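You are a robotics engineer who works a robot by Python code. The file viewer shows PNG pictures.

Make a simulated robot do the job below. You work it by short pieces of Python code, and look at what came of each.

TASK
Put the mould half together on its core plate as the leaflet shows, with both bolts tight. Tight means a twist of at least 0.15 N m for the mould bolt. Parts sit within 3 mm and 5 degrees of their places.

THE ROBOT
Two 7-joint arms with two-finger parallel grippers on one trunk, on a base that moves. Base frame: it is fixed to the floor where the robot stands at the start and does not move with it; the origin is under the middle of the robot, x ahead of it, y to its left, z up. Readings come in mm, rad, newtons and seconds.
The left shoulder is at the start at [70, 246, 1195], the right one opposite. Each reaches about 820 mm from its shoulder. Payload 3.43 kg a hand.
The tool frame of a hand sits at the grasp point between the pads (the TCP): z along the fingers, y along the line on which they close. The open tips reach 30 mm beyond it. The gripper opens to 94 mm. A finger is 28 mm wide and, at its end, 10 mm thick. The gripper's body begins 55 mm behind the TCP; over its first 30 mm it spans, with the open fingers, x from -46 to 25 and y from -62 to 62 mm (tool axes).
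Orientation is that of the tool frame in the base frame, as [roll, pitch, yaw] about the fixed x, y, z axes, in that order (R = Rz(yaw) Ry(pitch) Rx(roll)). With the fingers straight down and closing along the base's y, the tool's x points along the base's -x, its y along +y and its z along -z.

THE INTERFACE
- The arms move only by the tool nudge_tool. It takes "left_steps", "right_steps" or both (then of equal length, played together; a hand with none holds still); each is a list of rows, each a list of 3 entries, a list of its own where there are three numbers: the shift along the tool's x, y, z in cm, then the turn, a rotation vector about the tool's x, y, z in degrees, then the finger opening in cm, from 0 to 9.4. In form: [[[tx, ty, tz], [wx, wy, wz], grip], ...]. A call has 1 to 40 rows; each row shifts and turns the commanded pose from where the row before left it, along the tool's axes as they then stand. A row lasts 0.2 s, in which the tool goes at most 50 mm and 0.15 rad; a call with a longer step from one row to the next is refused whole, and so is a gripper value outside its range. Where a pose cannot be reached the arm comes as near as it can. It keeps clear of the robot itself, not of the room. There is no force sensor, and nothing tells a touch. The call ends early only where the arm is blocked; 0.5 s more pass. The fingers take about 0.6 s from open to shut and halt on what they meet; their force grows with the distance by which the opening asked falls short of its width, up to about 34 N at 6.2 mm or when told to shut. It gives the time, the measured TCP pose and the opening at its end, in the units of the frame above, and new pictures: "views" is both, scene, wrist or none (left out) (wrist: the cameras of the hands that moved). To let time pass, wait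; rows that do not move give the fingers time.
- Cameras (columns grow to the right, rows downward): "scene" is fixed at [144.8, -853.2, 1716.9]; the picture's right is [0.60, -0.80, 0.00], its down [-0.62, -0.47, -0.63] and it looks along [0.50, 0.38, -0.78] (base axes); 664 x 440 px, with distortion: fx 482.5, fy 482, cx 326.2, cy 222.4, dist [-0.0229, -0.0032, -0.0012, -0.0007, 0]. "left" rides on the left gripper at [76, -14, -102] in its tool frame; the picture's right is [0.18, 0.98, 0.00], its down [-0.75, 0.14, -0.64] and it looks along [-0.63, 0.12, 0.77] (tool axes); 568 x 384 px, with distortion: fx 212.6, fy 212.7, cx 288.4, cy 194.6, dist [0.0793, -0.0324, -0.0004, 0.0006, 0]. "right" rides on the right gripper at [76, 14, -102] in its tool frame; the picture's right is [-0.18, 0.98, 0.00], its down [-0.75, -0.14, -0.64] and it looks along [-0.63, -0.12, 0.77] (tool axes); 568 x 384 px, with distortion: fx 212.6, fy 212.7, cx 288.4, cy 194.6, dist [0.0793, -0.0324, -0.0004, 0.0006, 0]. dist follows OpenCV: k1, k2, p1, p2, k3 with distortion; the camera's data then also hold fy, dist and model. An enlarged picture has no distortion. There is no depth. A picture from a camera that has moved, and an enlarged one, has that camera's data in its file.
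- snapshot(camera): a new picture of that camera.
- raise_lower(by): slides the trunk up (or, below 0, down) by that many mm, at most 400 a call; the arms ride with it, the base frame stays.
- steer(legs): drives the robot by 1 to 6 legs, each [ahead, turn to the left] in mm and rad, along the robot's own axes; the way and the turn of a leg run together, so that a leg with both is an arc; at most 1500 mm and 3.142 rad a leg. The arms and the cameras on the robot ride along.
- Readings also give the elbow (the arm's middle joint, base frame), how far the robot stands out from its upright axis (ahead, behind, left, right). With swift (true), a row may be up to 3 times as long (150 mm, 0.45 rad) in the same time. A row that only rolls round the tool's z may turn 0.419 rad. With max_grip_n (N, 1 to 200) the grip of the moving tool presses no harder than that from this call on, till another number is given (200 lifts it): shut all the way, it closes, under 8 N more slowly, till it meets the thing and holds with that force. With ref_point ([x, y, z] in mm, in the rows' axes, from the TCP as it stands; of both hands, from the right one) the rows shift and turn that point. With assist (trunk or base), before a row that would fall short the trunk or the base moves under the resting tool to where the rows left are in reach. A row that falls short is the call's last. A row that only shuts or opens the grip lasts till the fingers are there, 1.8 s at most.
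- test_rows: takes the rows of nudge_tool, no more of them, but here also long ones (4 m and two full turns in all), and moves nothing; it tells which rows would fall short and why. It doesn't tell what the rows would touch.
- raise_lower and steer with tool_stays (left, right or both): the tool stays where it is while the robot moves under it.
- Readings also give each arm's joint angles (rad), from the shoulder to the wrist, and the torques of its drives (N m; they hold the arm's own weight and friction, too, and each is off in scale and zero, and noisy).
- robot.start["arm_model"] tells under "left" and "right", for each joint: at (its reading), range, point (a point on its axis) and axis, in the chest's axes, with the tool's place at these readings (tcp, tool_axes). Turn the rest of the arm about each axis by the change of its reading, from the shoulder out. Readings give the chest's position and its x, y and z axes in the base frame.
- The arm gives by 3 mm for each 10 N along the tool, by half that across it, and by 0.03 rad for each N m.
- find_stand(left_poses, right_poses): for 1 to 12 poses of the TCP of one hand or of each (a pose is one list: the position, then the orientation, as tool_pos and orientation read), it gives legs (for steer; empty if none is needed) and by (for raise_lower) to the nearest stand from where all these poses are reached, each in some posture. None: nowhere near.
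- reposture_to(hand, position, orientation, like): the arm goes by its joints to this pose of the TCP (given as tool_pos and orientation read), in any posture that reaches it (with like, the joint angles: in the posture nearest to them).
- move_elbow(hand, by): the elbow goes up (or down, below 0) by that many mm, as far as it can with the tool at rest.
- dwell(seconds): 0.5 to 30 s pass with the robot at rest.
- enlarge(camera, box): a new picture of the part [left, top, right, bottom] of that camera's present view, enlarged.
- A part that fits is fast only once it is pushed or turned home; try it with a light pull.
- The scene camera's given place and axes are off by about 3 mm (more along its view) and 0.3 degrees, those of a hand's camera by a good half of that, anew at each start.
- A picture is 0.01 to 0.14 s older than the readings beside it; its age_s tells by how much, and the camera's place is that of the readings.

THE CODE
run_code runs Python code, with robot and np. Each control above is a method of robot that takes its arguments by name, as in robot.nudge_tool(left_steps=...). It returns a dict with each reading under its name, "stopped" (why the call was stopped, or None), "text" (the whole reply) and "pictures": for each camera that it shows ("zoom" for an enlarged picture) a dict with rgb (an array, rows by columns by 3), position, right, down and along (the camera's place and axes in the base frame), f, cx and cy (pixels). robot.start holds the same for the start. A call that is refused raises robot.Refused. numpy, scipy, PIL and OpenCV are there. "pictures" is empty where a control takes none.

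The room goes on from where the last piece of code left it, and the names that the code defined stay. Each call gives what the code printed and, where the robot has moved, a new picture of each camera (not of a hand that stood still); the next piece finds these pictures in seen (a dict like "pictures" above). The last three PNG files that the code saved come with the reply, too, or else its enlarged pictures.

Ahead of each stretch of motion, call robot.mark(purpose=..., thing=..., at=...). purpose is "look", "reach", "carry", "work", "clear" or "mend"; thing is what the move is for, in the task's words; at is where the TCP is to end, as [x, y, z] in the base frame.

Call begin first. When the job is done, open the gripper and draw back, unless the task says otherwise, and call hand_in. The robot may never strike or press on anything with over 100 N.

Request:
begin()

```text
The code runs in /workdir/runs/start0.
clock: 0.0
left_tool_pos: [487.0, -47.7, 1206.6]
left_orientation: [3.142, -0.001, -3.14]
left_width: 94.1
left_joint angles: [2.573, -0.161, 0.752, 1.206, 0.239, -1.695, 1.285]
left_joint torques: [18.09, 4.96, 1.2, -11.22, 0.09, -0.09, -0.24]
left_elbow: [240.1, 179.6, 1421.2]
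right_tool_pos: [335.1, -440.8, 1145.0]
right_orientation: [-3.141, 0.0, 3.14]
right_width: 94.0
right_joint angles: [2.96, -0.222, -0.775, 2.126, 0.674, -1.25, -0.576]
right_joint torques: [8.0, -3.36, -1.75, -6.24, -0.03, -0.04, -0.04]
right_elbow: [142.1, -203.2, 1471.5]
trunk travel left (down, up): [-775.0, 65.0]
robot x, y, heading: [1.0, -1.8, 0.002]
stands out: [542.0, 272.0, 309.0, 503.0]
chest position: [0.9, -0.6, 1195.5]
chest axes: [[1.0, 0.0, -0.0001], [0.0, 1.0, 0.0001], [0.0001, -0.0001, 1.0]]
at 0 s; pictures: scene, right, left
```

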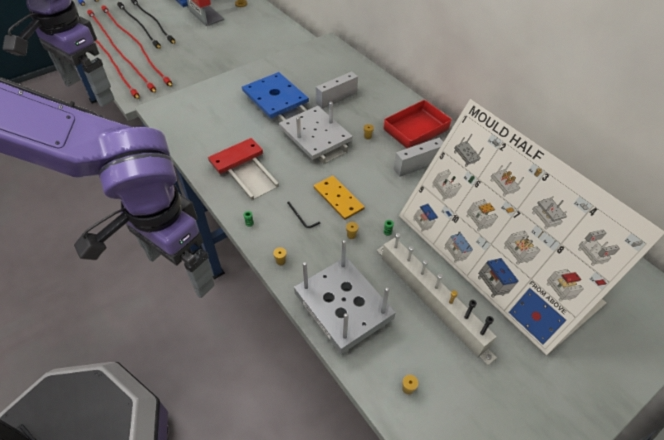

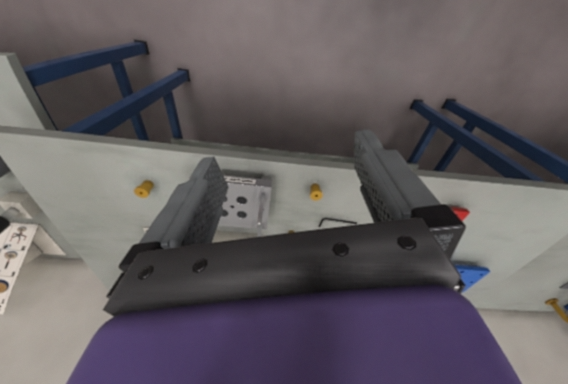

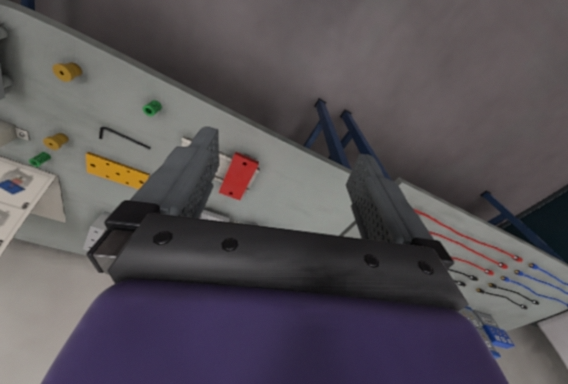

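```python
from PIL import Image
import cv2
print(robot.start.keys())
print(robot.start['arm_model'])
for k,v in robot.start['pictures'].items():
    print(k,{a:b for a,b in v.items() if a!='rgb'})
r=robot.enlarge(camera='scene',box=[395,90,664,360])
z=r['pictures']['zoom']; print(z['rgb'].shape,{a:b for a,b in z.items() if a!='rgb'})
```

```text
dict_keys(['stopped', 'text', 'clock', 'left_tool_pos', 'left_orientation', 'left_width', 'left_joint angles', 'left_joint torques', 'left_elbow', 'right_tool_pos', 'right_orientation', 'right_width', 'right_joint angles', 'right_joint torques', 'right_elbow', 'trunk travel left (down, up)', 'robot x, y, heading', 'stands out', 'chest position', 'chest axes', 'pictures', 'arm_model'])
{'left': {'at': [2.57244, -0.16074, 0.75189, 1.20585, 0.23928, -1.69524, 1.28456], 'range': [[-1.15192, 2.96706], [-0.40143, 2.56563], [-2.56563, 2.56563], [0.03491, 2.51327], [-2.86234, 2.86234], [-2.86234, 2.86234], [-3.00197, 3.00197]], 'point': [[69.9, 177.2, 0.1], [69.9, 246.4, 0.0], [116.1, 232.5, 72.3], [240.3, 180.1, 226.4], [325.1, 109.3, 237.8], [486.5, -46.9, 202.2], [486.5, -46.9, 147.2]], 'axis': [[0.0, -1.0, 0.0001], [-0.8425, 0.0001, 0.5388], [-0.5318, 0.16, -0.8316], [0.6384, 0.721, -0.2695], [-0.7096, 0.6869, 0.1567], [-0.8308, -0.2442, 0.5001], [-0.0002, 0.0003, 1.0]], 'slides': [False, False, False, False, False, False, False], 'tcp': [486.6, -47.0, 12.2], 'tool_axes': [[-1.0, 0.0001, -0.0002], [0.0001, 1.0, -0.0003], [0.0002, -0.0003, -1.0]]}, 'right': {'at': [2.96008, -0.22166, -0.77562, 2.12581, 0.67317, -1.25018, -0.57561], 'range': [[-1.15192, 2.96706], [-0.40143, 2.56563], [-2.56563, 2.56563], [0.03491, 2.51327], [-2.86234, 2.86234], [-2.86234, 2.86234], [-3.00197, 3.00197]], 'point': [[69.9, -176.9, 0.1], [69.9, -246.1, 0.1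], [85.1, -227.0, 83.5], [142.5, -202.7, 278.6], [214.8, -282.4, 251.1], [334.8, -440.7, 140.5], [334.8, -440.8, 85.5]], 'axis': [[0.0, -1.0, 0.0001], [0.9836, 0.0, -0.1804], [0.176, 0.2199, 0.9595], [0.6603, 0.6965, -0.2808], [0.5278, -0.6964, -0.4864], [-0.4715, -0.7265, -0.4999], [-0.0001, -0.0003, -1.0]], 'slides': [False, False, False, False, False, False, False], 'tcp': [334.8, -440.8, -49.5], 'tool_axes': [[-1.0, 0.0002, 0.0001], [0.0002, 1.0, -0.0003], [-0.0001, -0.0003, -1.0]]}}
scene {'position': array([ 144.8, -853.2, 1716.9]), 'right': array([ 0.6001, -0.7999,  0.    ]), 'down': array([-0.6206, -0.4655, -0.631 ]), 'along': array([ 0.5048,  0.3787, -0.7758]), 'f': 482.5, 'cx': 326.2, 'cy': 222.4, 'fy': 482.0, 'dist': array([-0.0229, -0.0032, -0.0012, -0.0007,  0.    ]), 'model': 'radial', 'age_s': 0.068}
right {'position': array([ 259.7, -427.5, 1246.2]), 'right': array([1.855e-01, 9.827e-01, 4.000e-04]), 'down': array([ 0.7529, -0.1424,  0.6426]), 'along': array([ 0.6316, -0.1188, -0.7662]), 'f': 212.6, 'cx': 288.4, 'cy': 194.6, 'fy': 212.7, 'dist': array([ 0.0793, -0.0324, -0.0004,  0.0006,  0.    ]), 'model': 'radial', 'age_s': 0.072}
left {'position': array([ 410.7,  -61.8, 1309.5]), 'right': array([-1.832e-01,  9.830e-01,  3.000e-04]), 'down': array([0.7545, 0.1404, 0.6412]), 'along': array([ 0.6303,  0.1177, -0.7673]), 'f': 212.6, 'cx': 288.4, 'cy': 194.6, 'fy': 212.7, 'dist': array([ 0.0793, -0.0324, -0.0004,  0.0006,  0.    ]), 'model': 'radial', 'age_s': 0.088}
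(441, 664, 3) {'position': array([ 144.8, -853.2, 1716.9]), 'right': array([ 0.6001, -0.7999,  0.    ]), 'down': array([-0.6206, -0.4655, -0.631 ]), 'along': array([ 0.5048,  0.3787, -0.7758]), 'f': 774.2, 'cx': 108.8, 'cy': 215.1, 'age_s': 0.068}
at 0 s; pictures: 002_zoom.png
```

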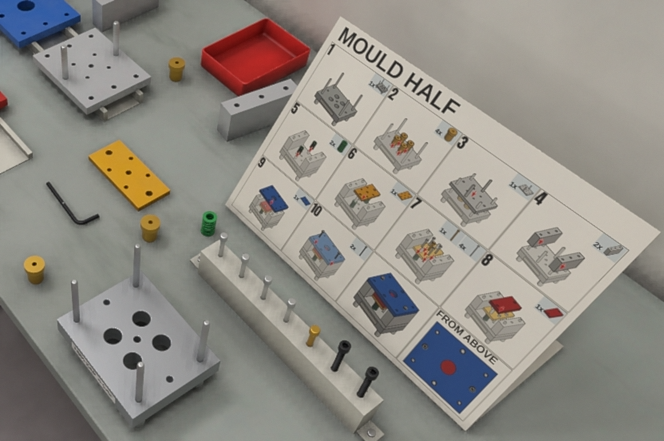

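```python
import os
from scipy.spatial.transform import Rotation as Rot
def zoom(cam,box):
    r=robot.enlarge(camera=cam,box=[int(b) for b in box]); return r['pictures']['zoom']
def save(img,name):
    Image.fromarray(np.asarray(img).astype(np.uint8)).save(name)
def proj(c,P):
    P=np.atleast_2d(np.asarray(P,float)); d=P-c['position']
    x=d@c['right']/(d@c['along']); y=d@c['down']/(d@c['along'])
    if 'dist' in c and c['dist'] is not None:
        k1,k2,p1,p2,k3=c['dist']; r2=x*x+y*y; s=1+k1*r2+k2*r2**2+k3*r2**3
        x,y=x*s+2*p1*x*y+p2*(r2+2*x*x), y*s+p1*(r2+2*y*y)+2*p2*x*y
    return np.stack([c['cx']+c['f']*x,c['cy']+c.get('fy',c['f'])*y],-1)
def ray(c,uv):
    uv=np.atleast_2d(np.asarray(uv,float))
    xd=(uv[:,0]-c['cx'])/c['f']; yd=(uv[:,1]-c['cy'])/c.get('fy',c['f'])
    x,y=xd.copy(),yd.copy()
    if 'dist' in c and c['dist'] is not None:
        k1,k2,p1,p2,k3=c['dist']
        for i in range(30):
            r2=x*x+y*y; s=1+k1*r2+k2*r2**2+k3*r2**3
            x=(xd-(2*p1*x*y+p2*(r2+2*x*x)))/s; y=(yd-(p1*(r2+2*y*y)+2*p2*x*y))/s
    d=x[:,None]*c['right']+y[:,None]*c['down']+c['along']
    return d/np.linalg.norm(d,axis=1)[:,None]
def onz(c,uv,z):
    d=ray(c,uv); t=(z-c['position'][2])/d[:,2]
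    return (c['position']+d*t[:,None]).squeeze()
def tri(obs):
    A=np.zeros((3,3));b=np.zeros(3)
    L=[]
    for c,uv in obs:
        d=ray(c,uv)[0]; M=np.eye(3)-np.outer(d,d); A+=M; b+=M@c['position']; L.append((M,c['position']))
    P=np.linalg.solve(A,b)
    return P,[round(float(np.linalg.norm(M@(P-p))),2) for M,p in L]
SC=robot.start['pictures']['scene']
# mosaic at 6x in the undistorted scene frame
def mosaic(box,cam='scene'):
    x0,y0,x1,y1=box
    tiles=[]
    for yy in range(y0,y1,66):
        for xx in range(x0,x1,100):
            a=min(xx,664-110);b=min(yy,440-73)
            tiles.append(zoom(cam,[a,b,a+110,b+73]))
    return tiles
T0=mosaic((395,90,664,360))
print(len(T0),T0[0]['rgb'].shape,T0[0]['f'],T0[0]['cx'],T0[0]['cy'])
print(os.listdir('.'))
```

```text
15 (441, 664, 3) 2887.8 -412.1 796.4
['now.json', '.link', '.new', '.mark', '.shown', 'printed.txt', 'pics']
at 0 s; pictures: 015_zoom.png, 016_zoom.png, 017_zoom.png
```

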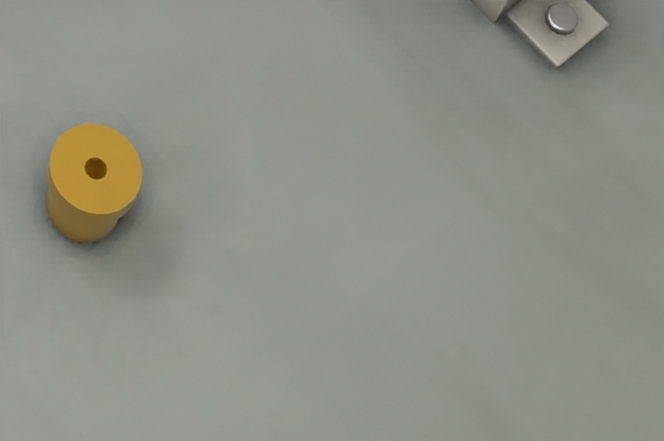

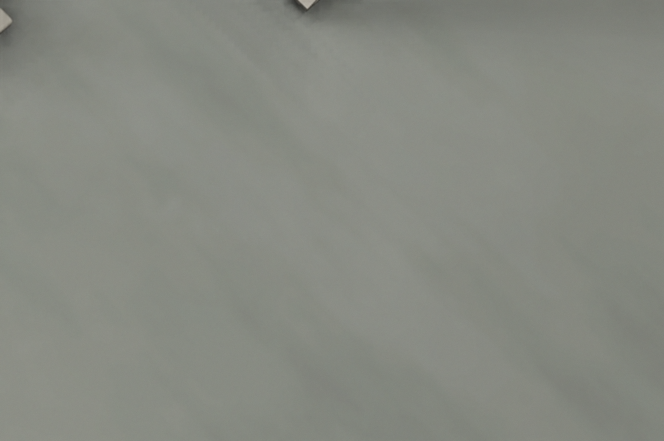

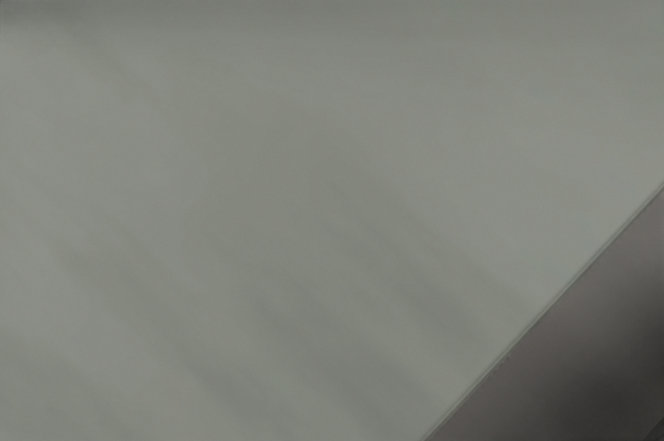

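```python
def render(tiles,P):
    # P: HxWx3 of world points
    H,W=P.shape[:2]; out=np.zeros((H,W,3),np.float32); best=np.full((H,W),-1e9)
    for t in tiles:
        uv=proj(t,P.reshape(-1,3)).reshape(H,W,2).astype(np.float32)
        h,w=t['rgb'].shape[:2]
        m=np.minimum(np.minimum(uv[...,0],w-1-uv[...,0]),np.minimum(uv[...,1],h-1-uv[...,1]))
        im=cv2.remap(t['rgb'],uv[...,0],uv[...,1],cv2.INTER_CUBIC)
        k=(m>best)&(m>0); out[k]=im[k]; best[k]=m[k]
    return out.clip(0,255).astype(np.uint8)
cs=np.array([[471,98],[663,231],[547,355],[400,215]],float)
d=ray(SC,cs)
# parallelogram: t0 d0 + t2 d2 = t1 d1 + t3 d3
t=np.linalg.solve(np.stack([d[1],-d[2],d[3]],1),d[0]); t=np.r_[1,t]
Pc=d*t[:,None]*1100+SC['position']; print(Pc, np.linalg.norm(Pc[1]-Pc[0]),np.linalg.norm(Pc[3]-Pc[0]))
def leaf(u0,v0,u1,v1,W=1300):
    a=np.linalg.norm(Pc[1]-Pc[0])*(u1-u0);b=np.linalg.norm(Pc[3]-Pc[0])*(v1-v0)
    H=int(W*b/a)
    U,V=np.meshgrid(np.linspace(u0,u1,W),np.linspace(v0,v1,H))
    return render(T0,Pc[0]+U[...,None]*(Pc[1]-Pc[0])+V[...,None]*(Pc[3]-Pc[0]))
save(leaf(0,0,1,1,1500),'leaf.png')
```

```text
[[ 1009.84280797  -589.26092735  1090.77133406]
 [  876.306174   -1009.53249923  1089.27672169]
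 [  718.76508603  -966.05723937   821.22702281]
 [  852.30172     -545.78566749   822.72163518]] 440.9789797792436 313.942564310019
at 0 s; pictures: leaf.png
```

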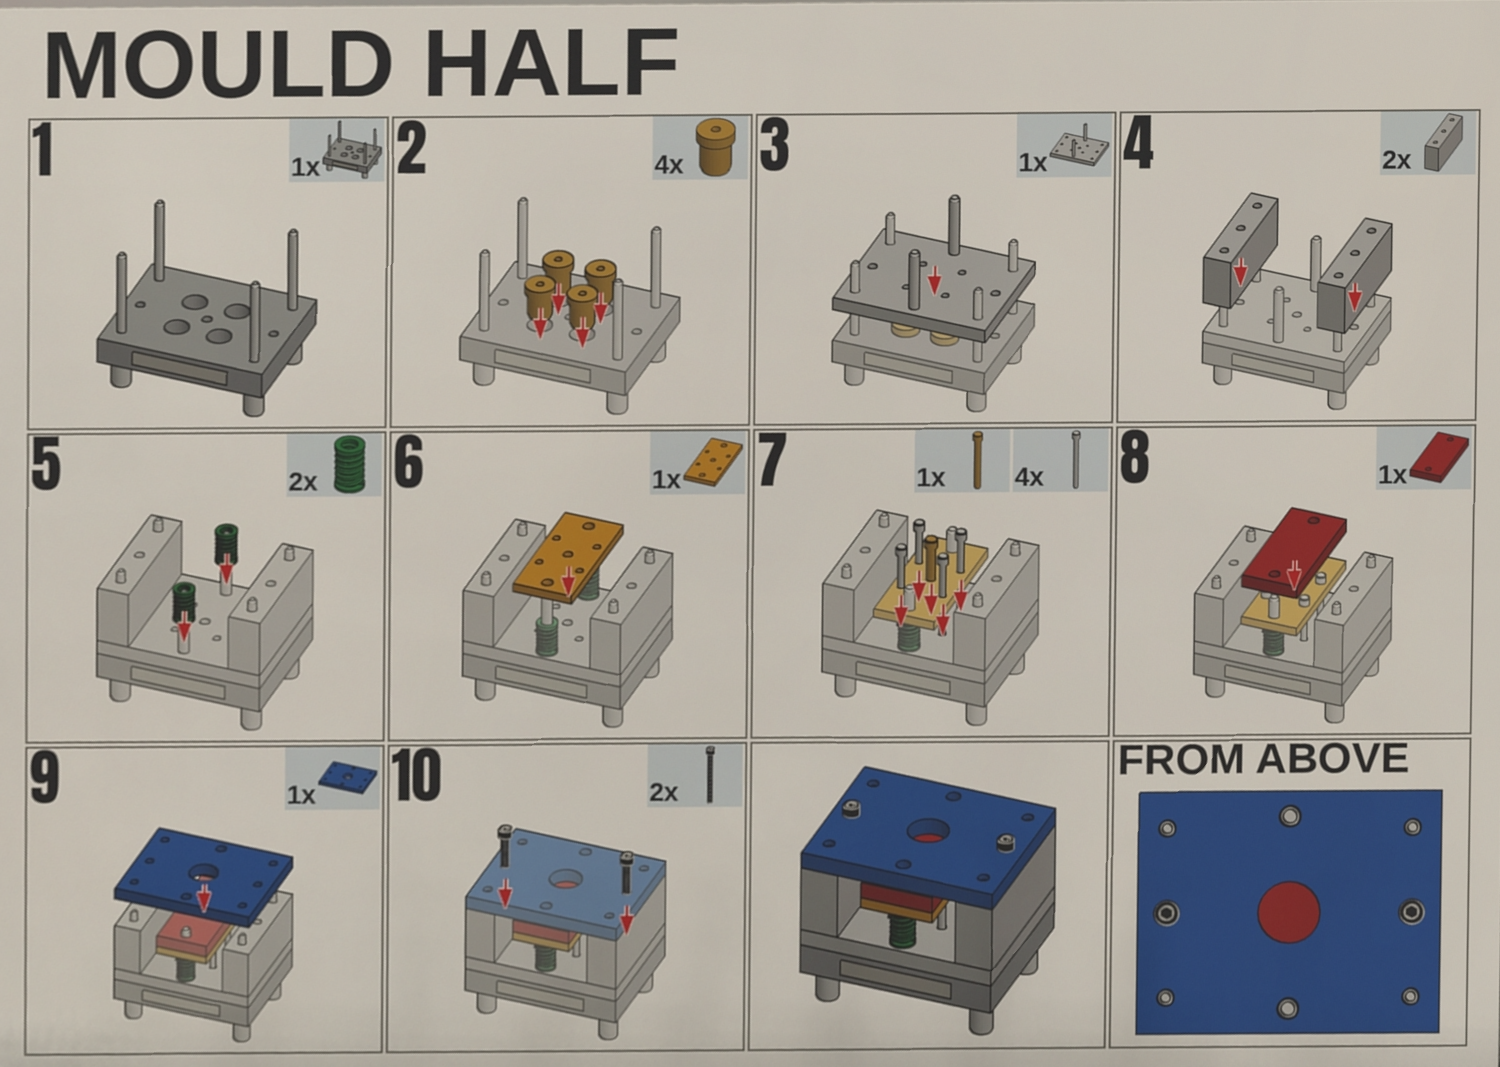

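```python
T1=mosaic((190,60,520,410))
def rview(tiles,box,s=4,c=SC):
    x0,y0,x1,y1=box
    U,V=np.meshgrid(x0+(np.arange(int((x1-x0)*s)))/s,y0+(np.arange(int((y1-y0)*s)))/s)
    d=ray(c,np.stack([U.ravel(),V.ravel()],1)).reshape(*U.shape,3)
    return render(tiles,c['position']+1000*d)
save(rview(T1,(195,60,465,235),5.5),'a.png')
save(rview(T1,(235,190,515,405),5.5),'b.png')
save(leaf(0,0.1,1,0.7,1900),'leaf.png')
```

```text
at 0 s; pictures: a.png, b.png, leaf.png
```

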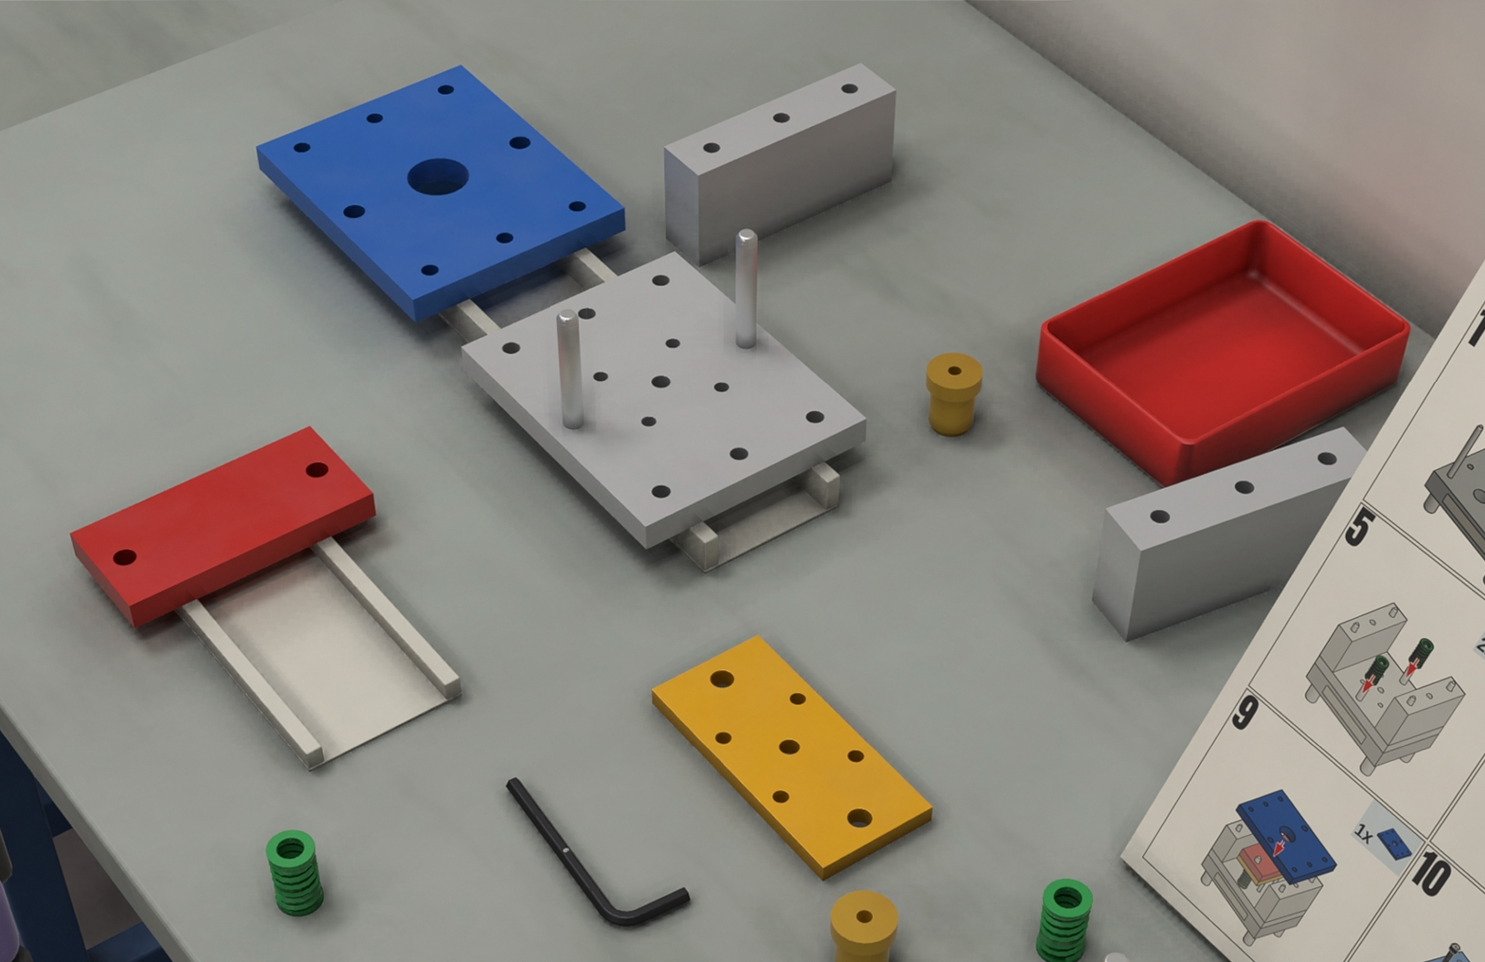

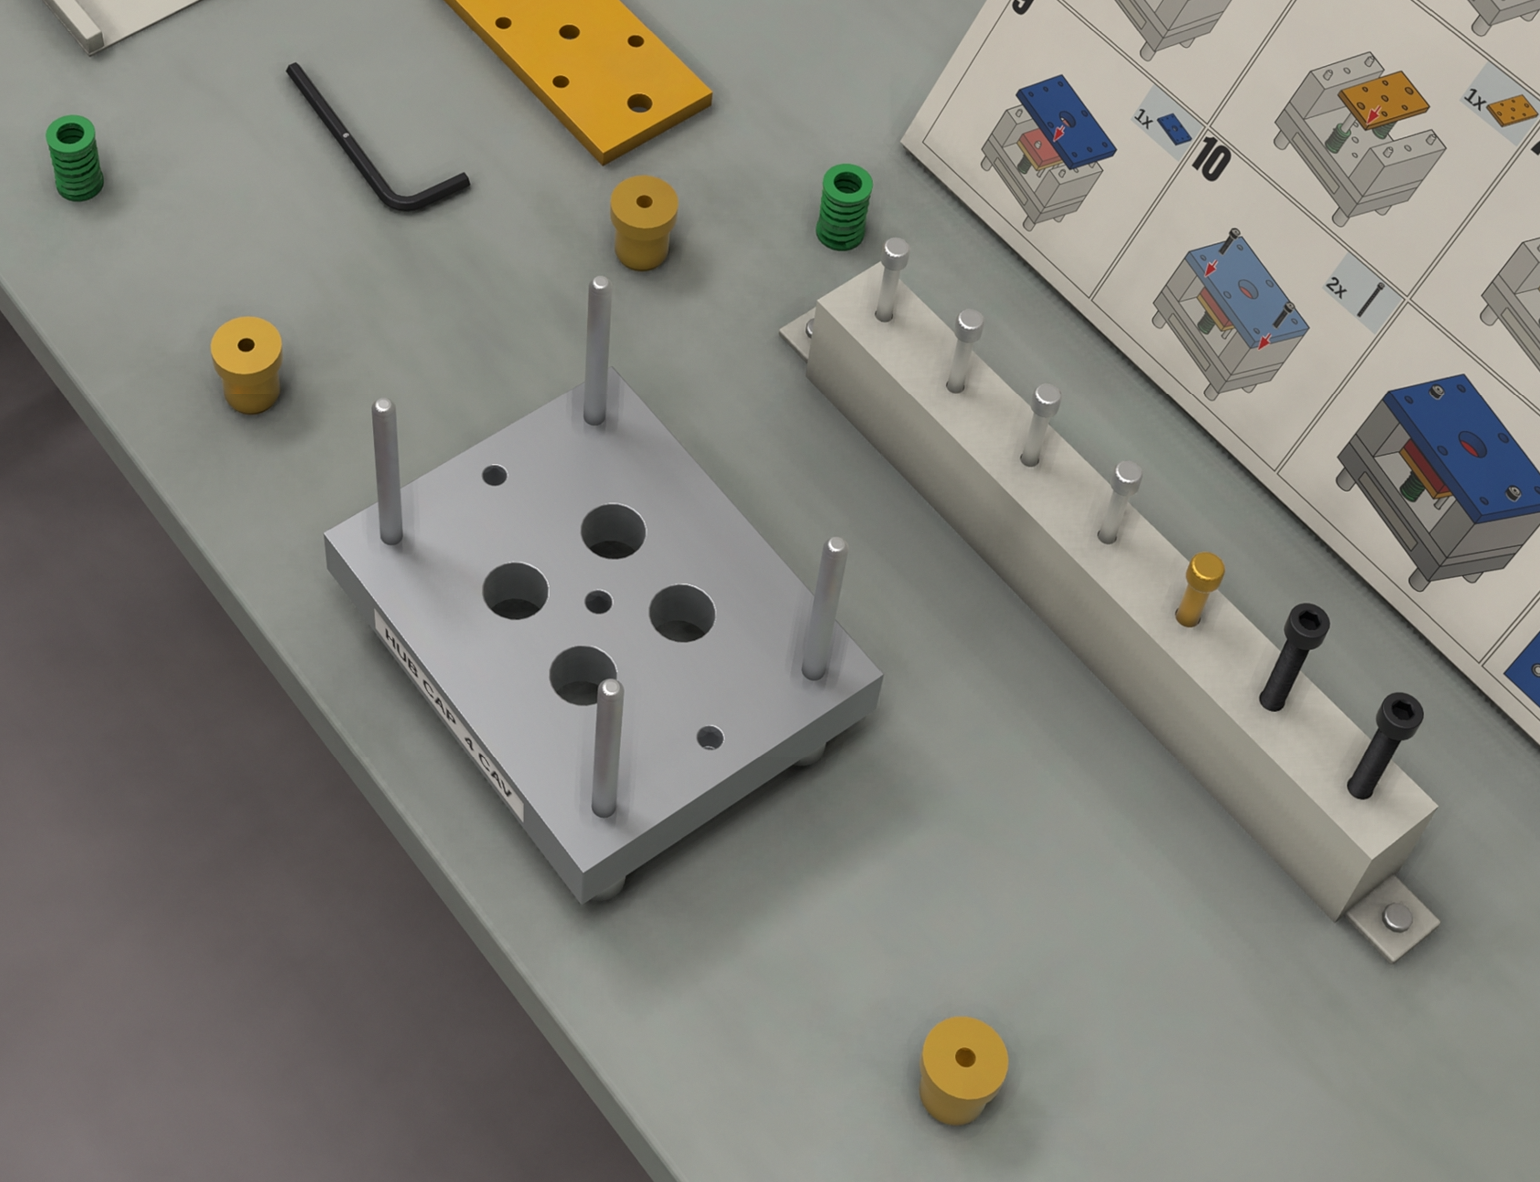

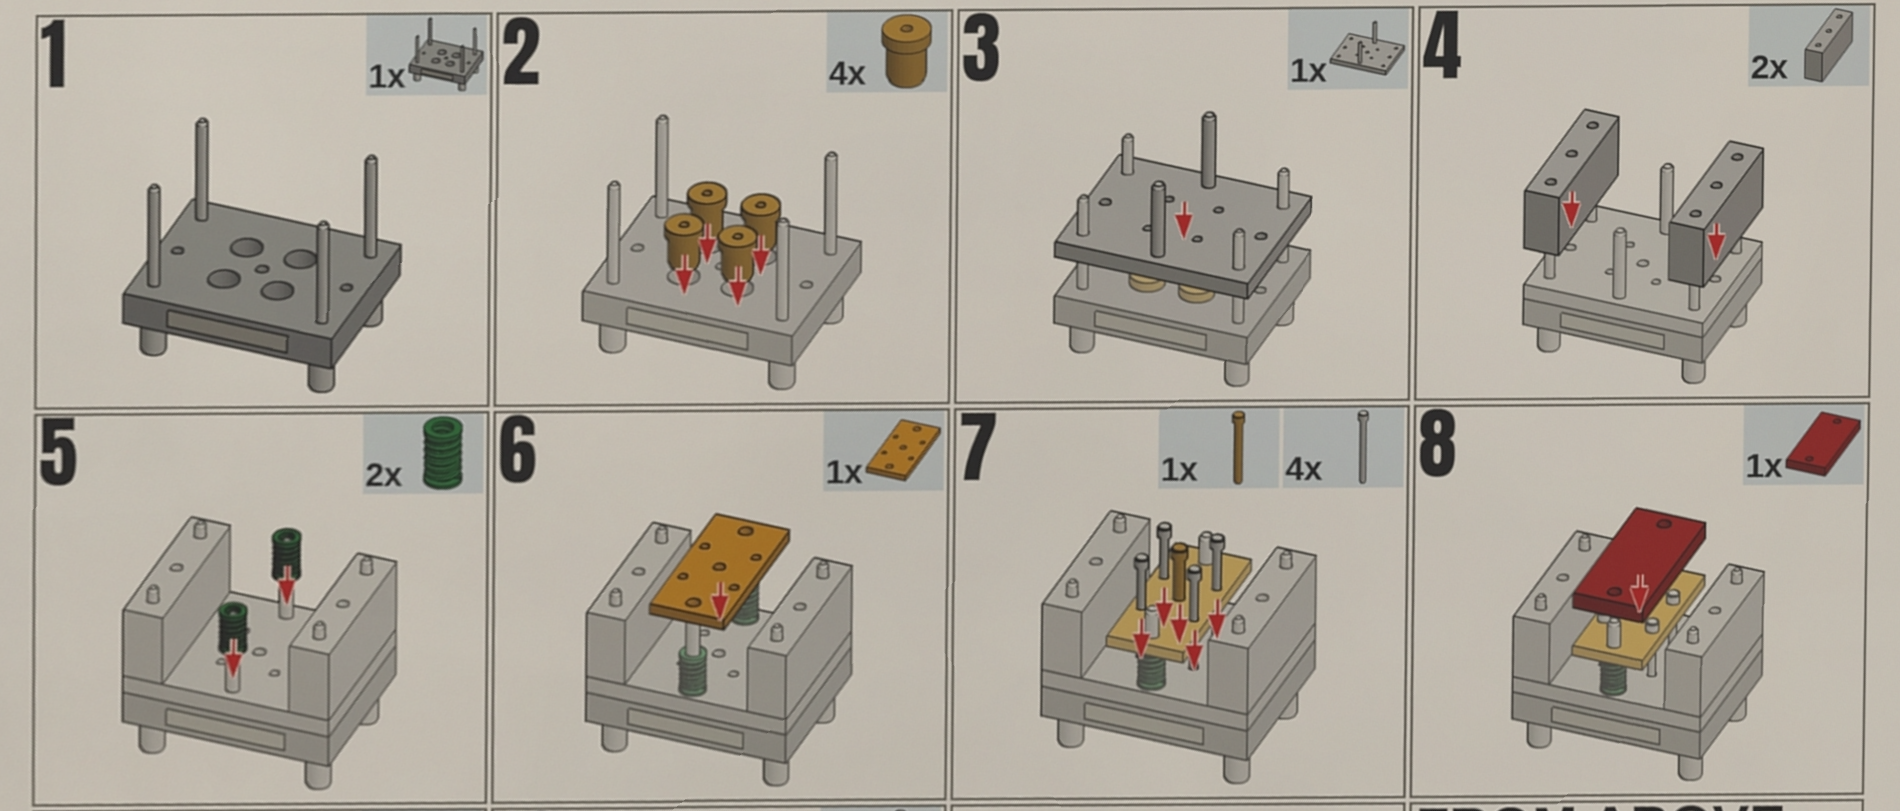

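```python
RC=robot.start['pictures']['right'];LC=robot.start['pictures']['left']
def wmosaic(cam,box):
    x0,y0,x1,y1=box; tiles=[]
    for yy in range(y0,y1,56):
        for xx in range(x0,x1,85):
            a=min(xx,568-95);b=min(yy,384-64)
            tiles.append(zoom(cam,[a,b,a+95,b+64]))
    return tiles
TR0=wmosaic('right',(120,160,500,270))
TL0=wmosaic('left',(0,40,290,260))
save(rview(TR0,(120,160,380,260),6,RC),'a.png')
save(rview(TL0,(0,40,290,260),5,LC),'b.png')
print(TR0[0]['f'],TR0[0]['rgb'].shape)
```

```text
1285.3 (383, 568, 3)
at 0 s; pictures: a.png, b.png
```

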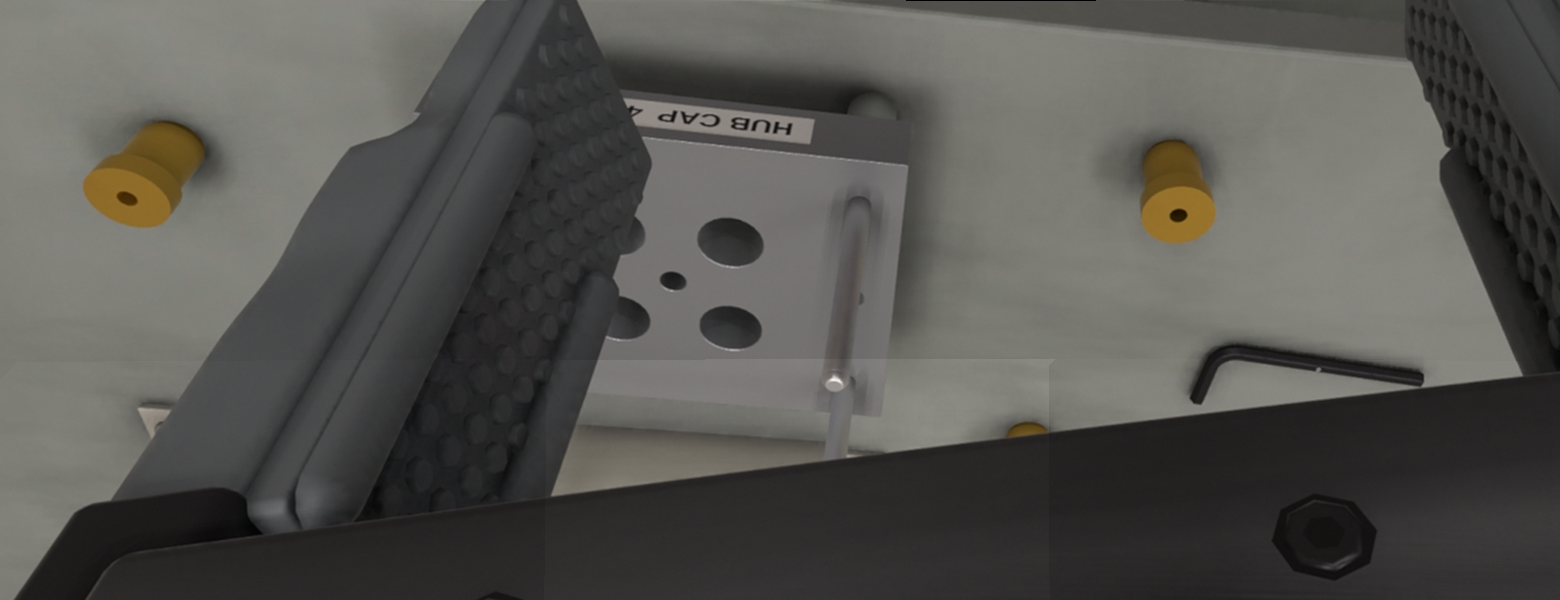

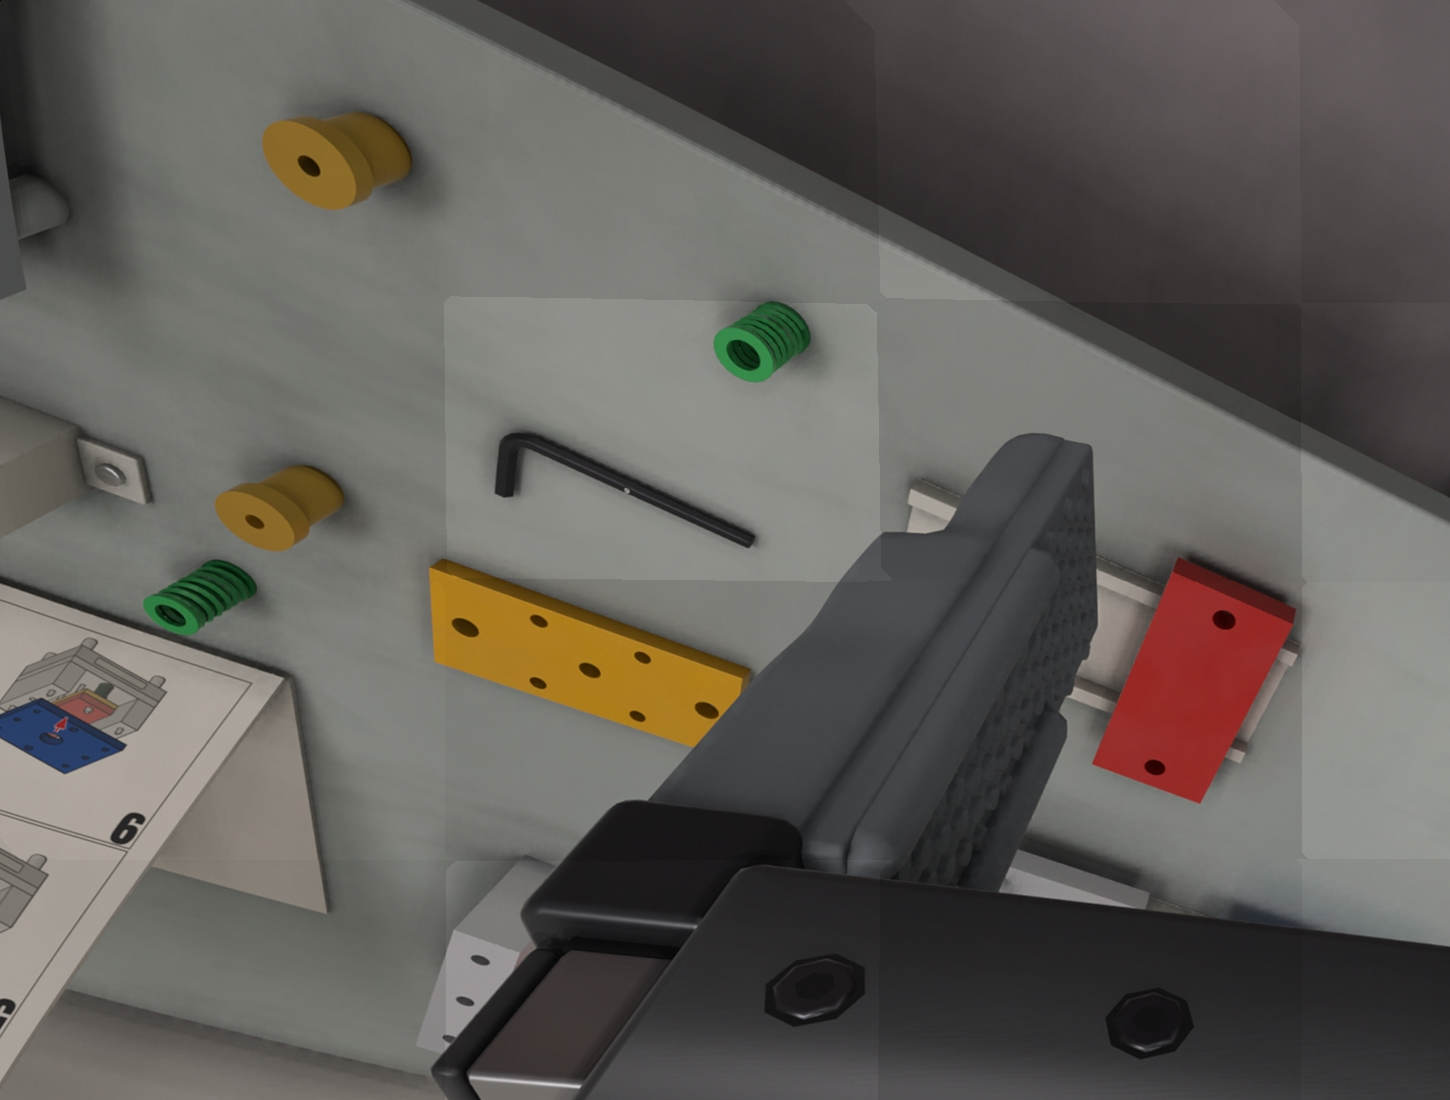

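```python
sa=lambda u,v:(SC,(195+u/5.5,60+v/5.5))
sb=lambda u,v:(SC,(235+u/5.5,190+v/5.5))
ra=lambda u,v:(RC,(120+u/6,160+v/6))
la=lambda u,v:(LC,(u/5,40+v/5))
np.set_printoptions(precision=1,suppress=True,linewidth=150)
F={'insA':[sb(246,345),ra(1178.5,215),la(309,166)],
'insB':[sb(644,201.5),la(254.5,521.5)],
'insC':[sb(965,1057),ra(127,198)],
'spr1':[sb(70.5,133),la(743.5,354)],
'spr2':[sb(847,183),la(171,613)],
'keydot':[sb(346,135),ra(1318.5,369.5),la(627,491)],
'ycen':[sa(789,747),la(589.5,670)],
'y1':[sa(859.5,818),la(465,627)],
'y2':[sa(721.5,679),la(706,710)],
'r1':[sa(124.5,557),la(1223.5,620)],
'r2':[sa(316.5,470),la(1154.5,767)],
'corec':[sb(598,601.5),ra(673,281)],
'coreFL':[sb(515.5,590.5),ra(730.5,242)],
'coreBL':[sb(613,531),ra(730.5,327.5)],
'pilFL':[sb(383.5,404),ra(834,383)],
'sp1':[sa(1160,516),la(480,960)],
'sp2':[sa(1244,487),la(465,1001)],
}
for k,o in F.items(): print(k,*tri(o))
```

```text
insA [ 561.5 -421.7  892.7] [3.94, 3.64, 1.6]
insB [ 708.9 -502.2  891.3] [2.02, 2.02]
insC [ 484.9 -783.   894.1] [3.26, 3.26]
spr1 [ 599.1 -294.1  889.6] [2.09, 2.09]
spr2 [ 765.9 -561.5  890. ] [1.48, 1.48]
keydot [ 682.5 -371.   866.2] [3.92, 3.73, 1.89]
ycen [ 783.  -412.1  867.3] [2.17, 2.17]
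y1 [ 767.8 -459.8  867.3] [1.97, 1.97]
y2 [ 797.9 -364.4  867.6] [2.3, 2.3]
r1 [ 684.3 -112.8  884.7] [2.65, 2.65]
r2 [ 779.1 -142.9  885.2] [2.52, 2.52]
corec [ 537.3 -601.   918.4] [3.03, 3.03]
coreFL [ 523.8 -575.7  918.2] [3.01, 3.01]
coreBL [ 563.  -588.8  918.6] [2.84, 2.84]
pilFL [ 514.8 -527.6  999.5] [2.29, 2.29]
sp1 [ 956.  -487.1  915.6] [1.72, 1.72]
sp2 [ 994.8 -507.4  915.7] [1.73, 1.73]
at 0 s; pictures: none, as the robot has not moved
```

```python
def oz(o,z): return onz(o[0],o[1],z)
Z=860
print('edge',oz(sb(0,280),Z),oz(sb(683,1181),Z),oz(sa(0,705),Z))
print('tablecorner', onz(SC,[[141,103],[330,32],[664,385]],Z))
def show(name,pts,z):
    P=np.array([oz(p,z) for p in pts]).reshape(-1,3); print(name); print(P[:,:2].tolist().__repr__() if False else np.round(P[:,:2],1).tolist())
    if len(P)==4:
        e=np.roll(P,-1,0)-P; print('  len',np.linalg.norm(e,axis=1),'ang',np.degrees(np.arctan2(e[:,1],e[:,0])),'c',P.mean(0))
    return P
show('core',[sb(324,535),sb(614,367),sb(883,675),sb(583,872)],918)
show('core pockets',[sb(515.5,590.5),sb(613,531),sb(682,613),sb(583,675)],918)
show('core pillars base',[sb(391.5,537),sb(594.5,417),sb(814,670),sb(603.5,808)],918)
show('core pillars top',[sb(383.5,404),sb(600,282),sb(836,543),sb(611,686)],999)
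show('core bolt',[sb(494.5,475),sb(710,737)],918)
show('support',[sa(461,348),sa(674,252),sa(866,418),sa(645,527)],885)
show('support holes',[sa(511,348),sa(660.5,280),sa(815,417),sa(661,491.5)],885)
show('support small',[sa(600.5,376.5),sa(672.5,343),sa(721.5,387),sa(648.5,421.5)],885)
show('support pins',[sa(573,423),sa(745.5,342)],885)
show('blue',[sa(257,147),sa(461,65),sa(625,209),sa(414,300)],885)
show('blue holes',[sa(302,147.5),sa(445.5,89.5),sa(577,206),sa(429.5,270)],885)
show('red',[sa(71,535),sa(310,426),sa(374,493),sa(132,606)],885)
show('yellow',[sa(652,689),sa(757,635),sa(932,809),sa(824,867)],867)
show('spacerA',[sa(664,148),sa(861,63),sa(896,90),sa(699,175)],916)
show('spacerA h',[sa(711,147.5),sa(781,118),sa(849.5,88.5)],916)
show('spacerB h',[sa(1160,516),sa(1244,487),sa(1326.5,458.5)],916)
show('insD',[sa(954.5,370.5)],892)
show('key',[sa(512,781),sa(618,921),sa(687,894)],863)
show('tray',[sa(1040,325),sa(1260,220),sa(1411,326),sa(1186,445)],890)
def vert(top,bot,z):
    # height of point 'top' above base point bot (at z)
    B=oz(bot,z); d=ray(*top)[0]; c=top[0]['position']
    t=np.dot(B[:2]-c[:2],d[:2])/np.dot(d[:2],d[:2]); return c+t*d
print('core corner z',vert(sb(586,903),sb(583,872),918))
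print('spacer',vert(sa(1129,641),sa(1141,549),916))
print('red',vert(sa(135,627),sa(132,606),885))
print('yel',vert(sa(823,880),sa(824,867),867))
print('sup',vert(sa(646,549),sa(645,527),885))
print('blue',vert(sa(415,321),sa(414,300),885))
print('sup pin',vert(sa(567.5,315),sa(573,423),885),vert(sa(747,234),sa(745.5,342),885))
print('rack',vert(sb(1371,860),sb(1337,919),860))
```

```text
edge [ 538.3 -304.8  860. ] [ 406.5 -729.4  860. ] [ 596.7 -115.3  860. ]
tablecorner [[  737.    257.5   860. ]
 [ 1375.3    53.6   860. ]
 [  765.4 -1156.8   860. ]]
core
[[498.4, -510.2], [617.9, -549.9], [568.8, -695.9], [450.7, -656.4]]
  len [125.9 154.1 124.6 153.7] ang [ -18.4 -108.6  161.5   71.9] c [ 533.9 -603.1  918. ]
core pockets
[[520.8, -577.2], [560.4, -590.2], [547.9, -628.1], [508.2, -614.9]]
  len [41.8 39.9 41.8 39.8] ang [ -18.2 -108.3  161.6   71.6] c [ 534.3 -602.6  918. ]
core pillars base
[[512.0, -529.6], [595.6, -557.0], [556.5, -676.3], [472.7, -648.7]]
  len [ 88.  125.5  88.1 125.4] ang [ -18.1 -108.2  161.8   71.8] c [ 534.2 -602.9  918. ]
core pillars top
[[512.8, -529.0], [595.7, -556.5], [556.7, -675.5], [473.4, -648.0]]
  len [ 87.4 125.2  87.7 125.4] ang [ -18.4 -108.1  161.7   71.7] c [ 534.6 -602.3  999. ]
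core bolt
[[554.1, -543.0], [514.7, -662.1]]
support
[[883.4, -141.0], [1004.9, -178.1], [959.2, -327.7], [837.2, -290.2]]
  len [127.1 156.4 127.6 156.1] ang [ -17.  -107.   162.9   72.8] c [ 921.2 -234.2  885. ]
support holes
[[897.9, -160.5], [983.1, -186.4], [945.3, -308.0], [860.4, -281.4]]
  len [ 89.  127.3  88.9 126.7] ang [ -16.9 -107.2  162.6   72.8] c [ 921.7 -234.1  885. ]
support small
[[907.4, -208.5], [948.0, -220.9], [936.1, -259.6], [895.4, -246.9]]
  len [42.5 40.5 42.6 40.3] ang [ -17.  -107.1  162.7   72.8] c [ 921.7 -234.   885. ]
support pins
[[873.2, -219.1], [969.9, -248.8]]
blue
[[944.0, 51.2], [1065.2, 13.9], [1017.9, -136.5], [897.5, -98.5]]
  len [126.7 157.6 126.3 156.8] ang [ -17.1 -107.4  162.5   72.7] c [981.2 -42.5 885. ]
blue holes
[[957.9, 31.9], [1042.7, 5.7], [1005.2, -115.2], [920.1, -89.1]]
  len [ 88.8 126.6  89.  126.8] ang [ -17.2 -107.3  162.9   72.7] c [981.5 -41.7 885. ]
red
[[676.6, -84.7], [797.1, -121.1], [780.3, -176.3], [660.6, -139.4]]
  len [125.8  57.7 125.2  57.1] ang [ -16.8 -106.9  162.9   73.7] c [ 728.7 -130.4  885. ]
yellow
[[772.2, -344.2], [826.8, -361.4], [788.2, -482.0], [734.6, -464.0]]
  len [ 57.2 126.7  56.5 125.5] ang [ -17.5 -107.8  161.4   72.6] c [ 780.5 -412.9  867. ]
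spacerA
[[1036.9, -147.7], [1157.8, -184.5], [1148.8, -212.9], [1029.5, -175.5]]
  len [126.4  29.8 125.1  28.8] ang [ -16.9 -107.6  162.6   75.1] c [1093.2 -180.2  916. ]
spacerA h
[[1051.5, -166.5], [1093.2, -179.8], [1135.4, -192.9]]
spacerB h
[[953.2, -488.1], [992.0, -508.3], [1030.9, -528.6]]
insD
[[1005.9, -346.3]]
key
[[696.1, -327.1], [663.0, -411.2], [691.5, -425.2]]
tray
[[1061.5, -359.4], [1199.4, -403.8], [1170.0, -504.5], [1028.5, -461.1]]
  len [144.8 104.9 148.1 106.8] ang [ -17.8 -106.2  162.9   72. ] c [1114.8 -432.2  890. ]
core corner z [ 451.5 -657.7  894.4]
spacer [ 930.8 -493.7  859.4]
red [ 659.9 -138.9  872.1]
yel [ 734.6 -463.8  858.5]
sup [ 837.3 -290.3  871.3]
blue [897. -98. 872.]
sup pin [ 873.4 -219.3  948.9] [ 970.1 -249.   948.9]
rack [ 612.5 -857.7  906.4]
at 0 s; pictures: none, as the robot has not moved
```

```python
import time
for z in (200,300,400): print(z,onz(SC,[[45,375],[108,362],[156,402],[154,439],[0,415]],z))
for z in (860,1200): print(onz(SC,[[0,439],[0,300],[0,200]],z))
TH=np.radians(-17.3)
eu=np.array([np.cos(TH),np.sin(TH),0]);ev=np.array([-np.sin(TH),np.cos(TH),0]);ez=np.array([0,0,1.])
B=lambda u,v,z:u*eu+v*ev+z*ez
UV=lambda P:np.array([np.dot(P,eu),np.dot(P,ev),P[2]])
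def Rdown(yaw,tilt=0):
    # yaw: direction (deg, base frame) in which the hand camera looks; tilt: fingers lean that way
    R0=np.array([[-1,0,0],[0,1,0],[0,0,-1.]])
    return Rot.from_euler('z',yaw,degrees=True).as_matrix()@Rot.from_euler('y',-tilt,degrees=True).as_matrix()@R0
def pose(P,R): return list(map(float,P))+list(map(float,Rot.from_matrix(R).as_euler('xyz')))
print(Rdown(0,20))
r=robot.find_stand(left_poses=[pose([1093,-180,900],Rdown(-17)),pose([981,-42,900],Rdown(-17)),pose([534,-603,1050],Rdown(-17))],right_poses=[pose([992,-508,900],Rdown(-27)),pose([534,-603,950],Rdown(-17)),pose([485,-783,900],Rdown(-17))])
print(r['text'])
z1=zoom('scene',[0,0,330,220]); z2=zoom('scene',[0,220,330,440]); z3=zoom('scene',[120,225,240,305])
```

```text
200 [[  71.   233.2  200. ]
 [ 224.4  105.7  200. ]
 [ 232.8 -122.5  200. ]
 [ 155.3 -203.   200. ]
 [ -89.8  231.7  200. ]]
300 [[  75.9  161.6  300. ]
 [ 219.2   42.5  300. ]
 [ 227.  -170.7  300. ]
 [ 154.6 -245.8  300. ]
 [ -74.3  160.2  300. ]]
400 [[  80.7   89.9  400. ]
 [ 213.9  -20.7  400. ]
 [ 221.2 -218.8  400. ]
 [ 153.9 -288.7  400. ]
 [ -58.8   88.7  400. ]]
[[  -9.7 -277.6  860. ]
 [ 138.1  -25.1  860. ]
 [ 286.9  233.2  860. ]]
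[[  51.6 -506.  1200. ]
 [ 140.8 -353.7 1200. ]
 [ 230.5 -197.9 1200. ]]
[[-0.9  0.   0.3]
 [ 0.   1.   0. ]
 [-0.3  0.  -0.9]]
legs: None
by: None
at 0 s; pictures: scene, 069_zoom.png, 070_zoom.png, 071_zoom.png
```

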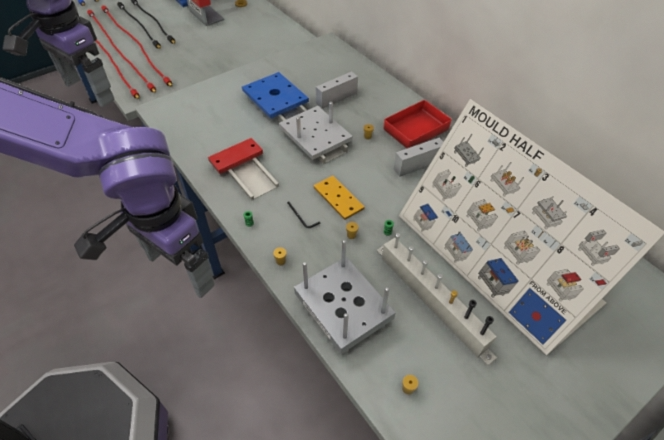

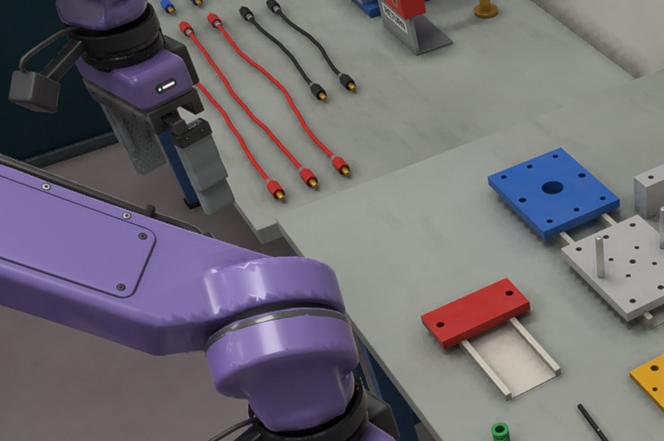

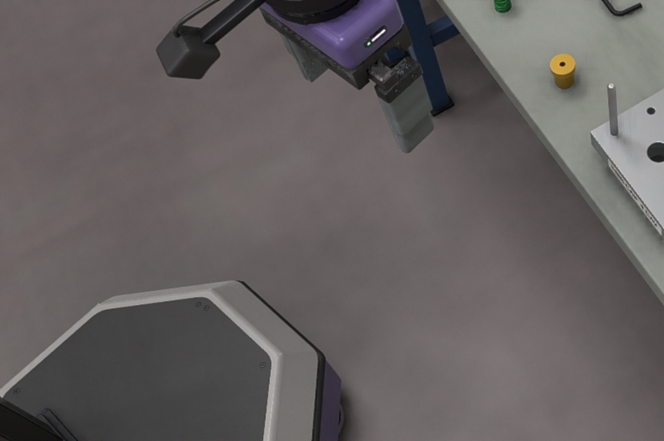

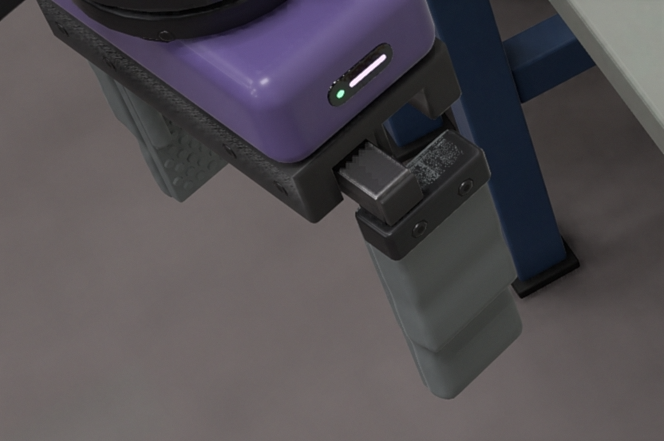

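```python
def fs(**k):
    try:
        r=robot.find_stand(**k); return r['legs'],r['by']
    except robot.Refused as e: return str(e)
print(fs(left_poses=[pose([1093,-180,900],Rdown(-17))]))
print(fs(right_poses=[pose([992,-508,900],Rdown(-27))]))
print(fs(right_poses=[pose([992,-508,900],Rdown(-27)),pose([534,-603,950],Rdown(-17)),pose([485,-783,900],Rdown(-17))]))
print(fs(left_poses=[pose([1093,-180,900],Rdown(-17,20)),pose([981,-42,900],Rdown(-17)),pose([534,-603,1050],Rdown(-17))]))
print(fs(left_poses=[pose([1093,-180,900],Rdown(-17,25)),pose([981,-42,900],Rdown(-17)),pose([534,-603,1050],Rdown(-17))],right_poses=[pose([992,-508,900],Rdown(-27,25)),pose([534,-603,950],Rdown(-17)),pose([485,-783,900],Rdown(-17))]))
AM=robot.start['arm_model']
def fk(h,q,full=False):
    m=AM[h]; R=np.eye(3); t=np.zeros(3); pts=[];axs=[]
    for i in range(7):
        a=np.array(m['axis'][i]);a=a/np.linalg.norm(a);p=np.array(m['point'][i])
        pts.append(R@p+t);axs.append(R@a)
        Ri=Rot.from_rotvec(a*(q[i]-m['at'][i])).as_matrix()
        t=R@(p-Ri@p)+t; R=R@Ri
    P=R@np.array(m['tcp'])+t; Rt=R@np.array(m['tool_axes']).T
    return (P,Rt,np.array(pts),np.array(axs)) if full else (P,Rt)
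for h in ('left','right'):
    P,R,pts,axs=fk(h,[0,0,0,0.035,0,0,0],True); print(h,P);print(pts);print(np.round(axs,2).tolist()); print(np.round(R,2).tolist())
```

```text
([[0.0, -0.405], [571.2, 0.0], [0.0, 0.143]], 0.0)
([[0.0, -0.321], [474.3, 0.0], [0.0, 0.321]], 0.0)
([[0.0, -0.141], [530.3, 0.0], [0.0, 0.141]], 0.0)
([[0.0, -0.675], [480.2, 0.0], [0.0, 0.152]], 0.0)
(None, None)
left [  51.8  246.2 -814.5]
[[  69.9  177.2    0.1]
 [  69.8  246.4    0.2]
 [  69.9  246.4  -86.7]
 [  40.3  246.3 -289.3]
 [  66.2  246.3 -397.3]
 [  58.4  246.3 -624.6]
 [  56.5  246.3 -679.6]]
[[0.0, -1.0, 0.0], [1.0, 0.0, 0.0], [-0.0, 0.0, 1.0], [0.0, 1.0, -0.0], [0.03, 0.0, 1.0], [0.02, -0.87, 0.5], [0.03, 0.0, 1.0]]
[[-1.0, 0.0, -0.03], [0.0, 1.0, -0.0], [0.03, -0.0, -1.0]]
right [  51.7 -246.2 -814.5]
[[  69.9 -176.9    0.1]
 [  69.9 -246.1    0.1]
 [  70.  -246.1  -86.8]
 [  40.3 -246.1 -289.4]
 [  66.2 -246.2 -397.4]
 [  58.3 -246.2 -624.7]
 [  56.4 -246.2 -679.6]]
[[0.0, -1.0, 0.0], [-1.0, 0.0, -0.0], [0.0, -0.0, -1.0], [0.0, 1.0, -0.0], [-0.03, -0.0, -1.0], [-0.02, -0.87, -0.5], [-0.03, -0.0, -1.0]]
[[-1.0, 0.0, -0.03], [0.0, 1.0, -0.0], [0.03, -0.0, -1.0]]
at 0 s; pictures: scene
```

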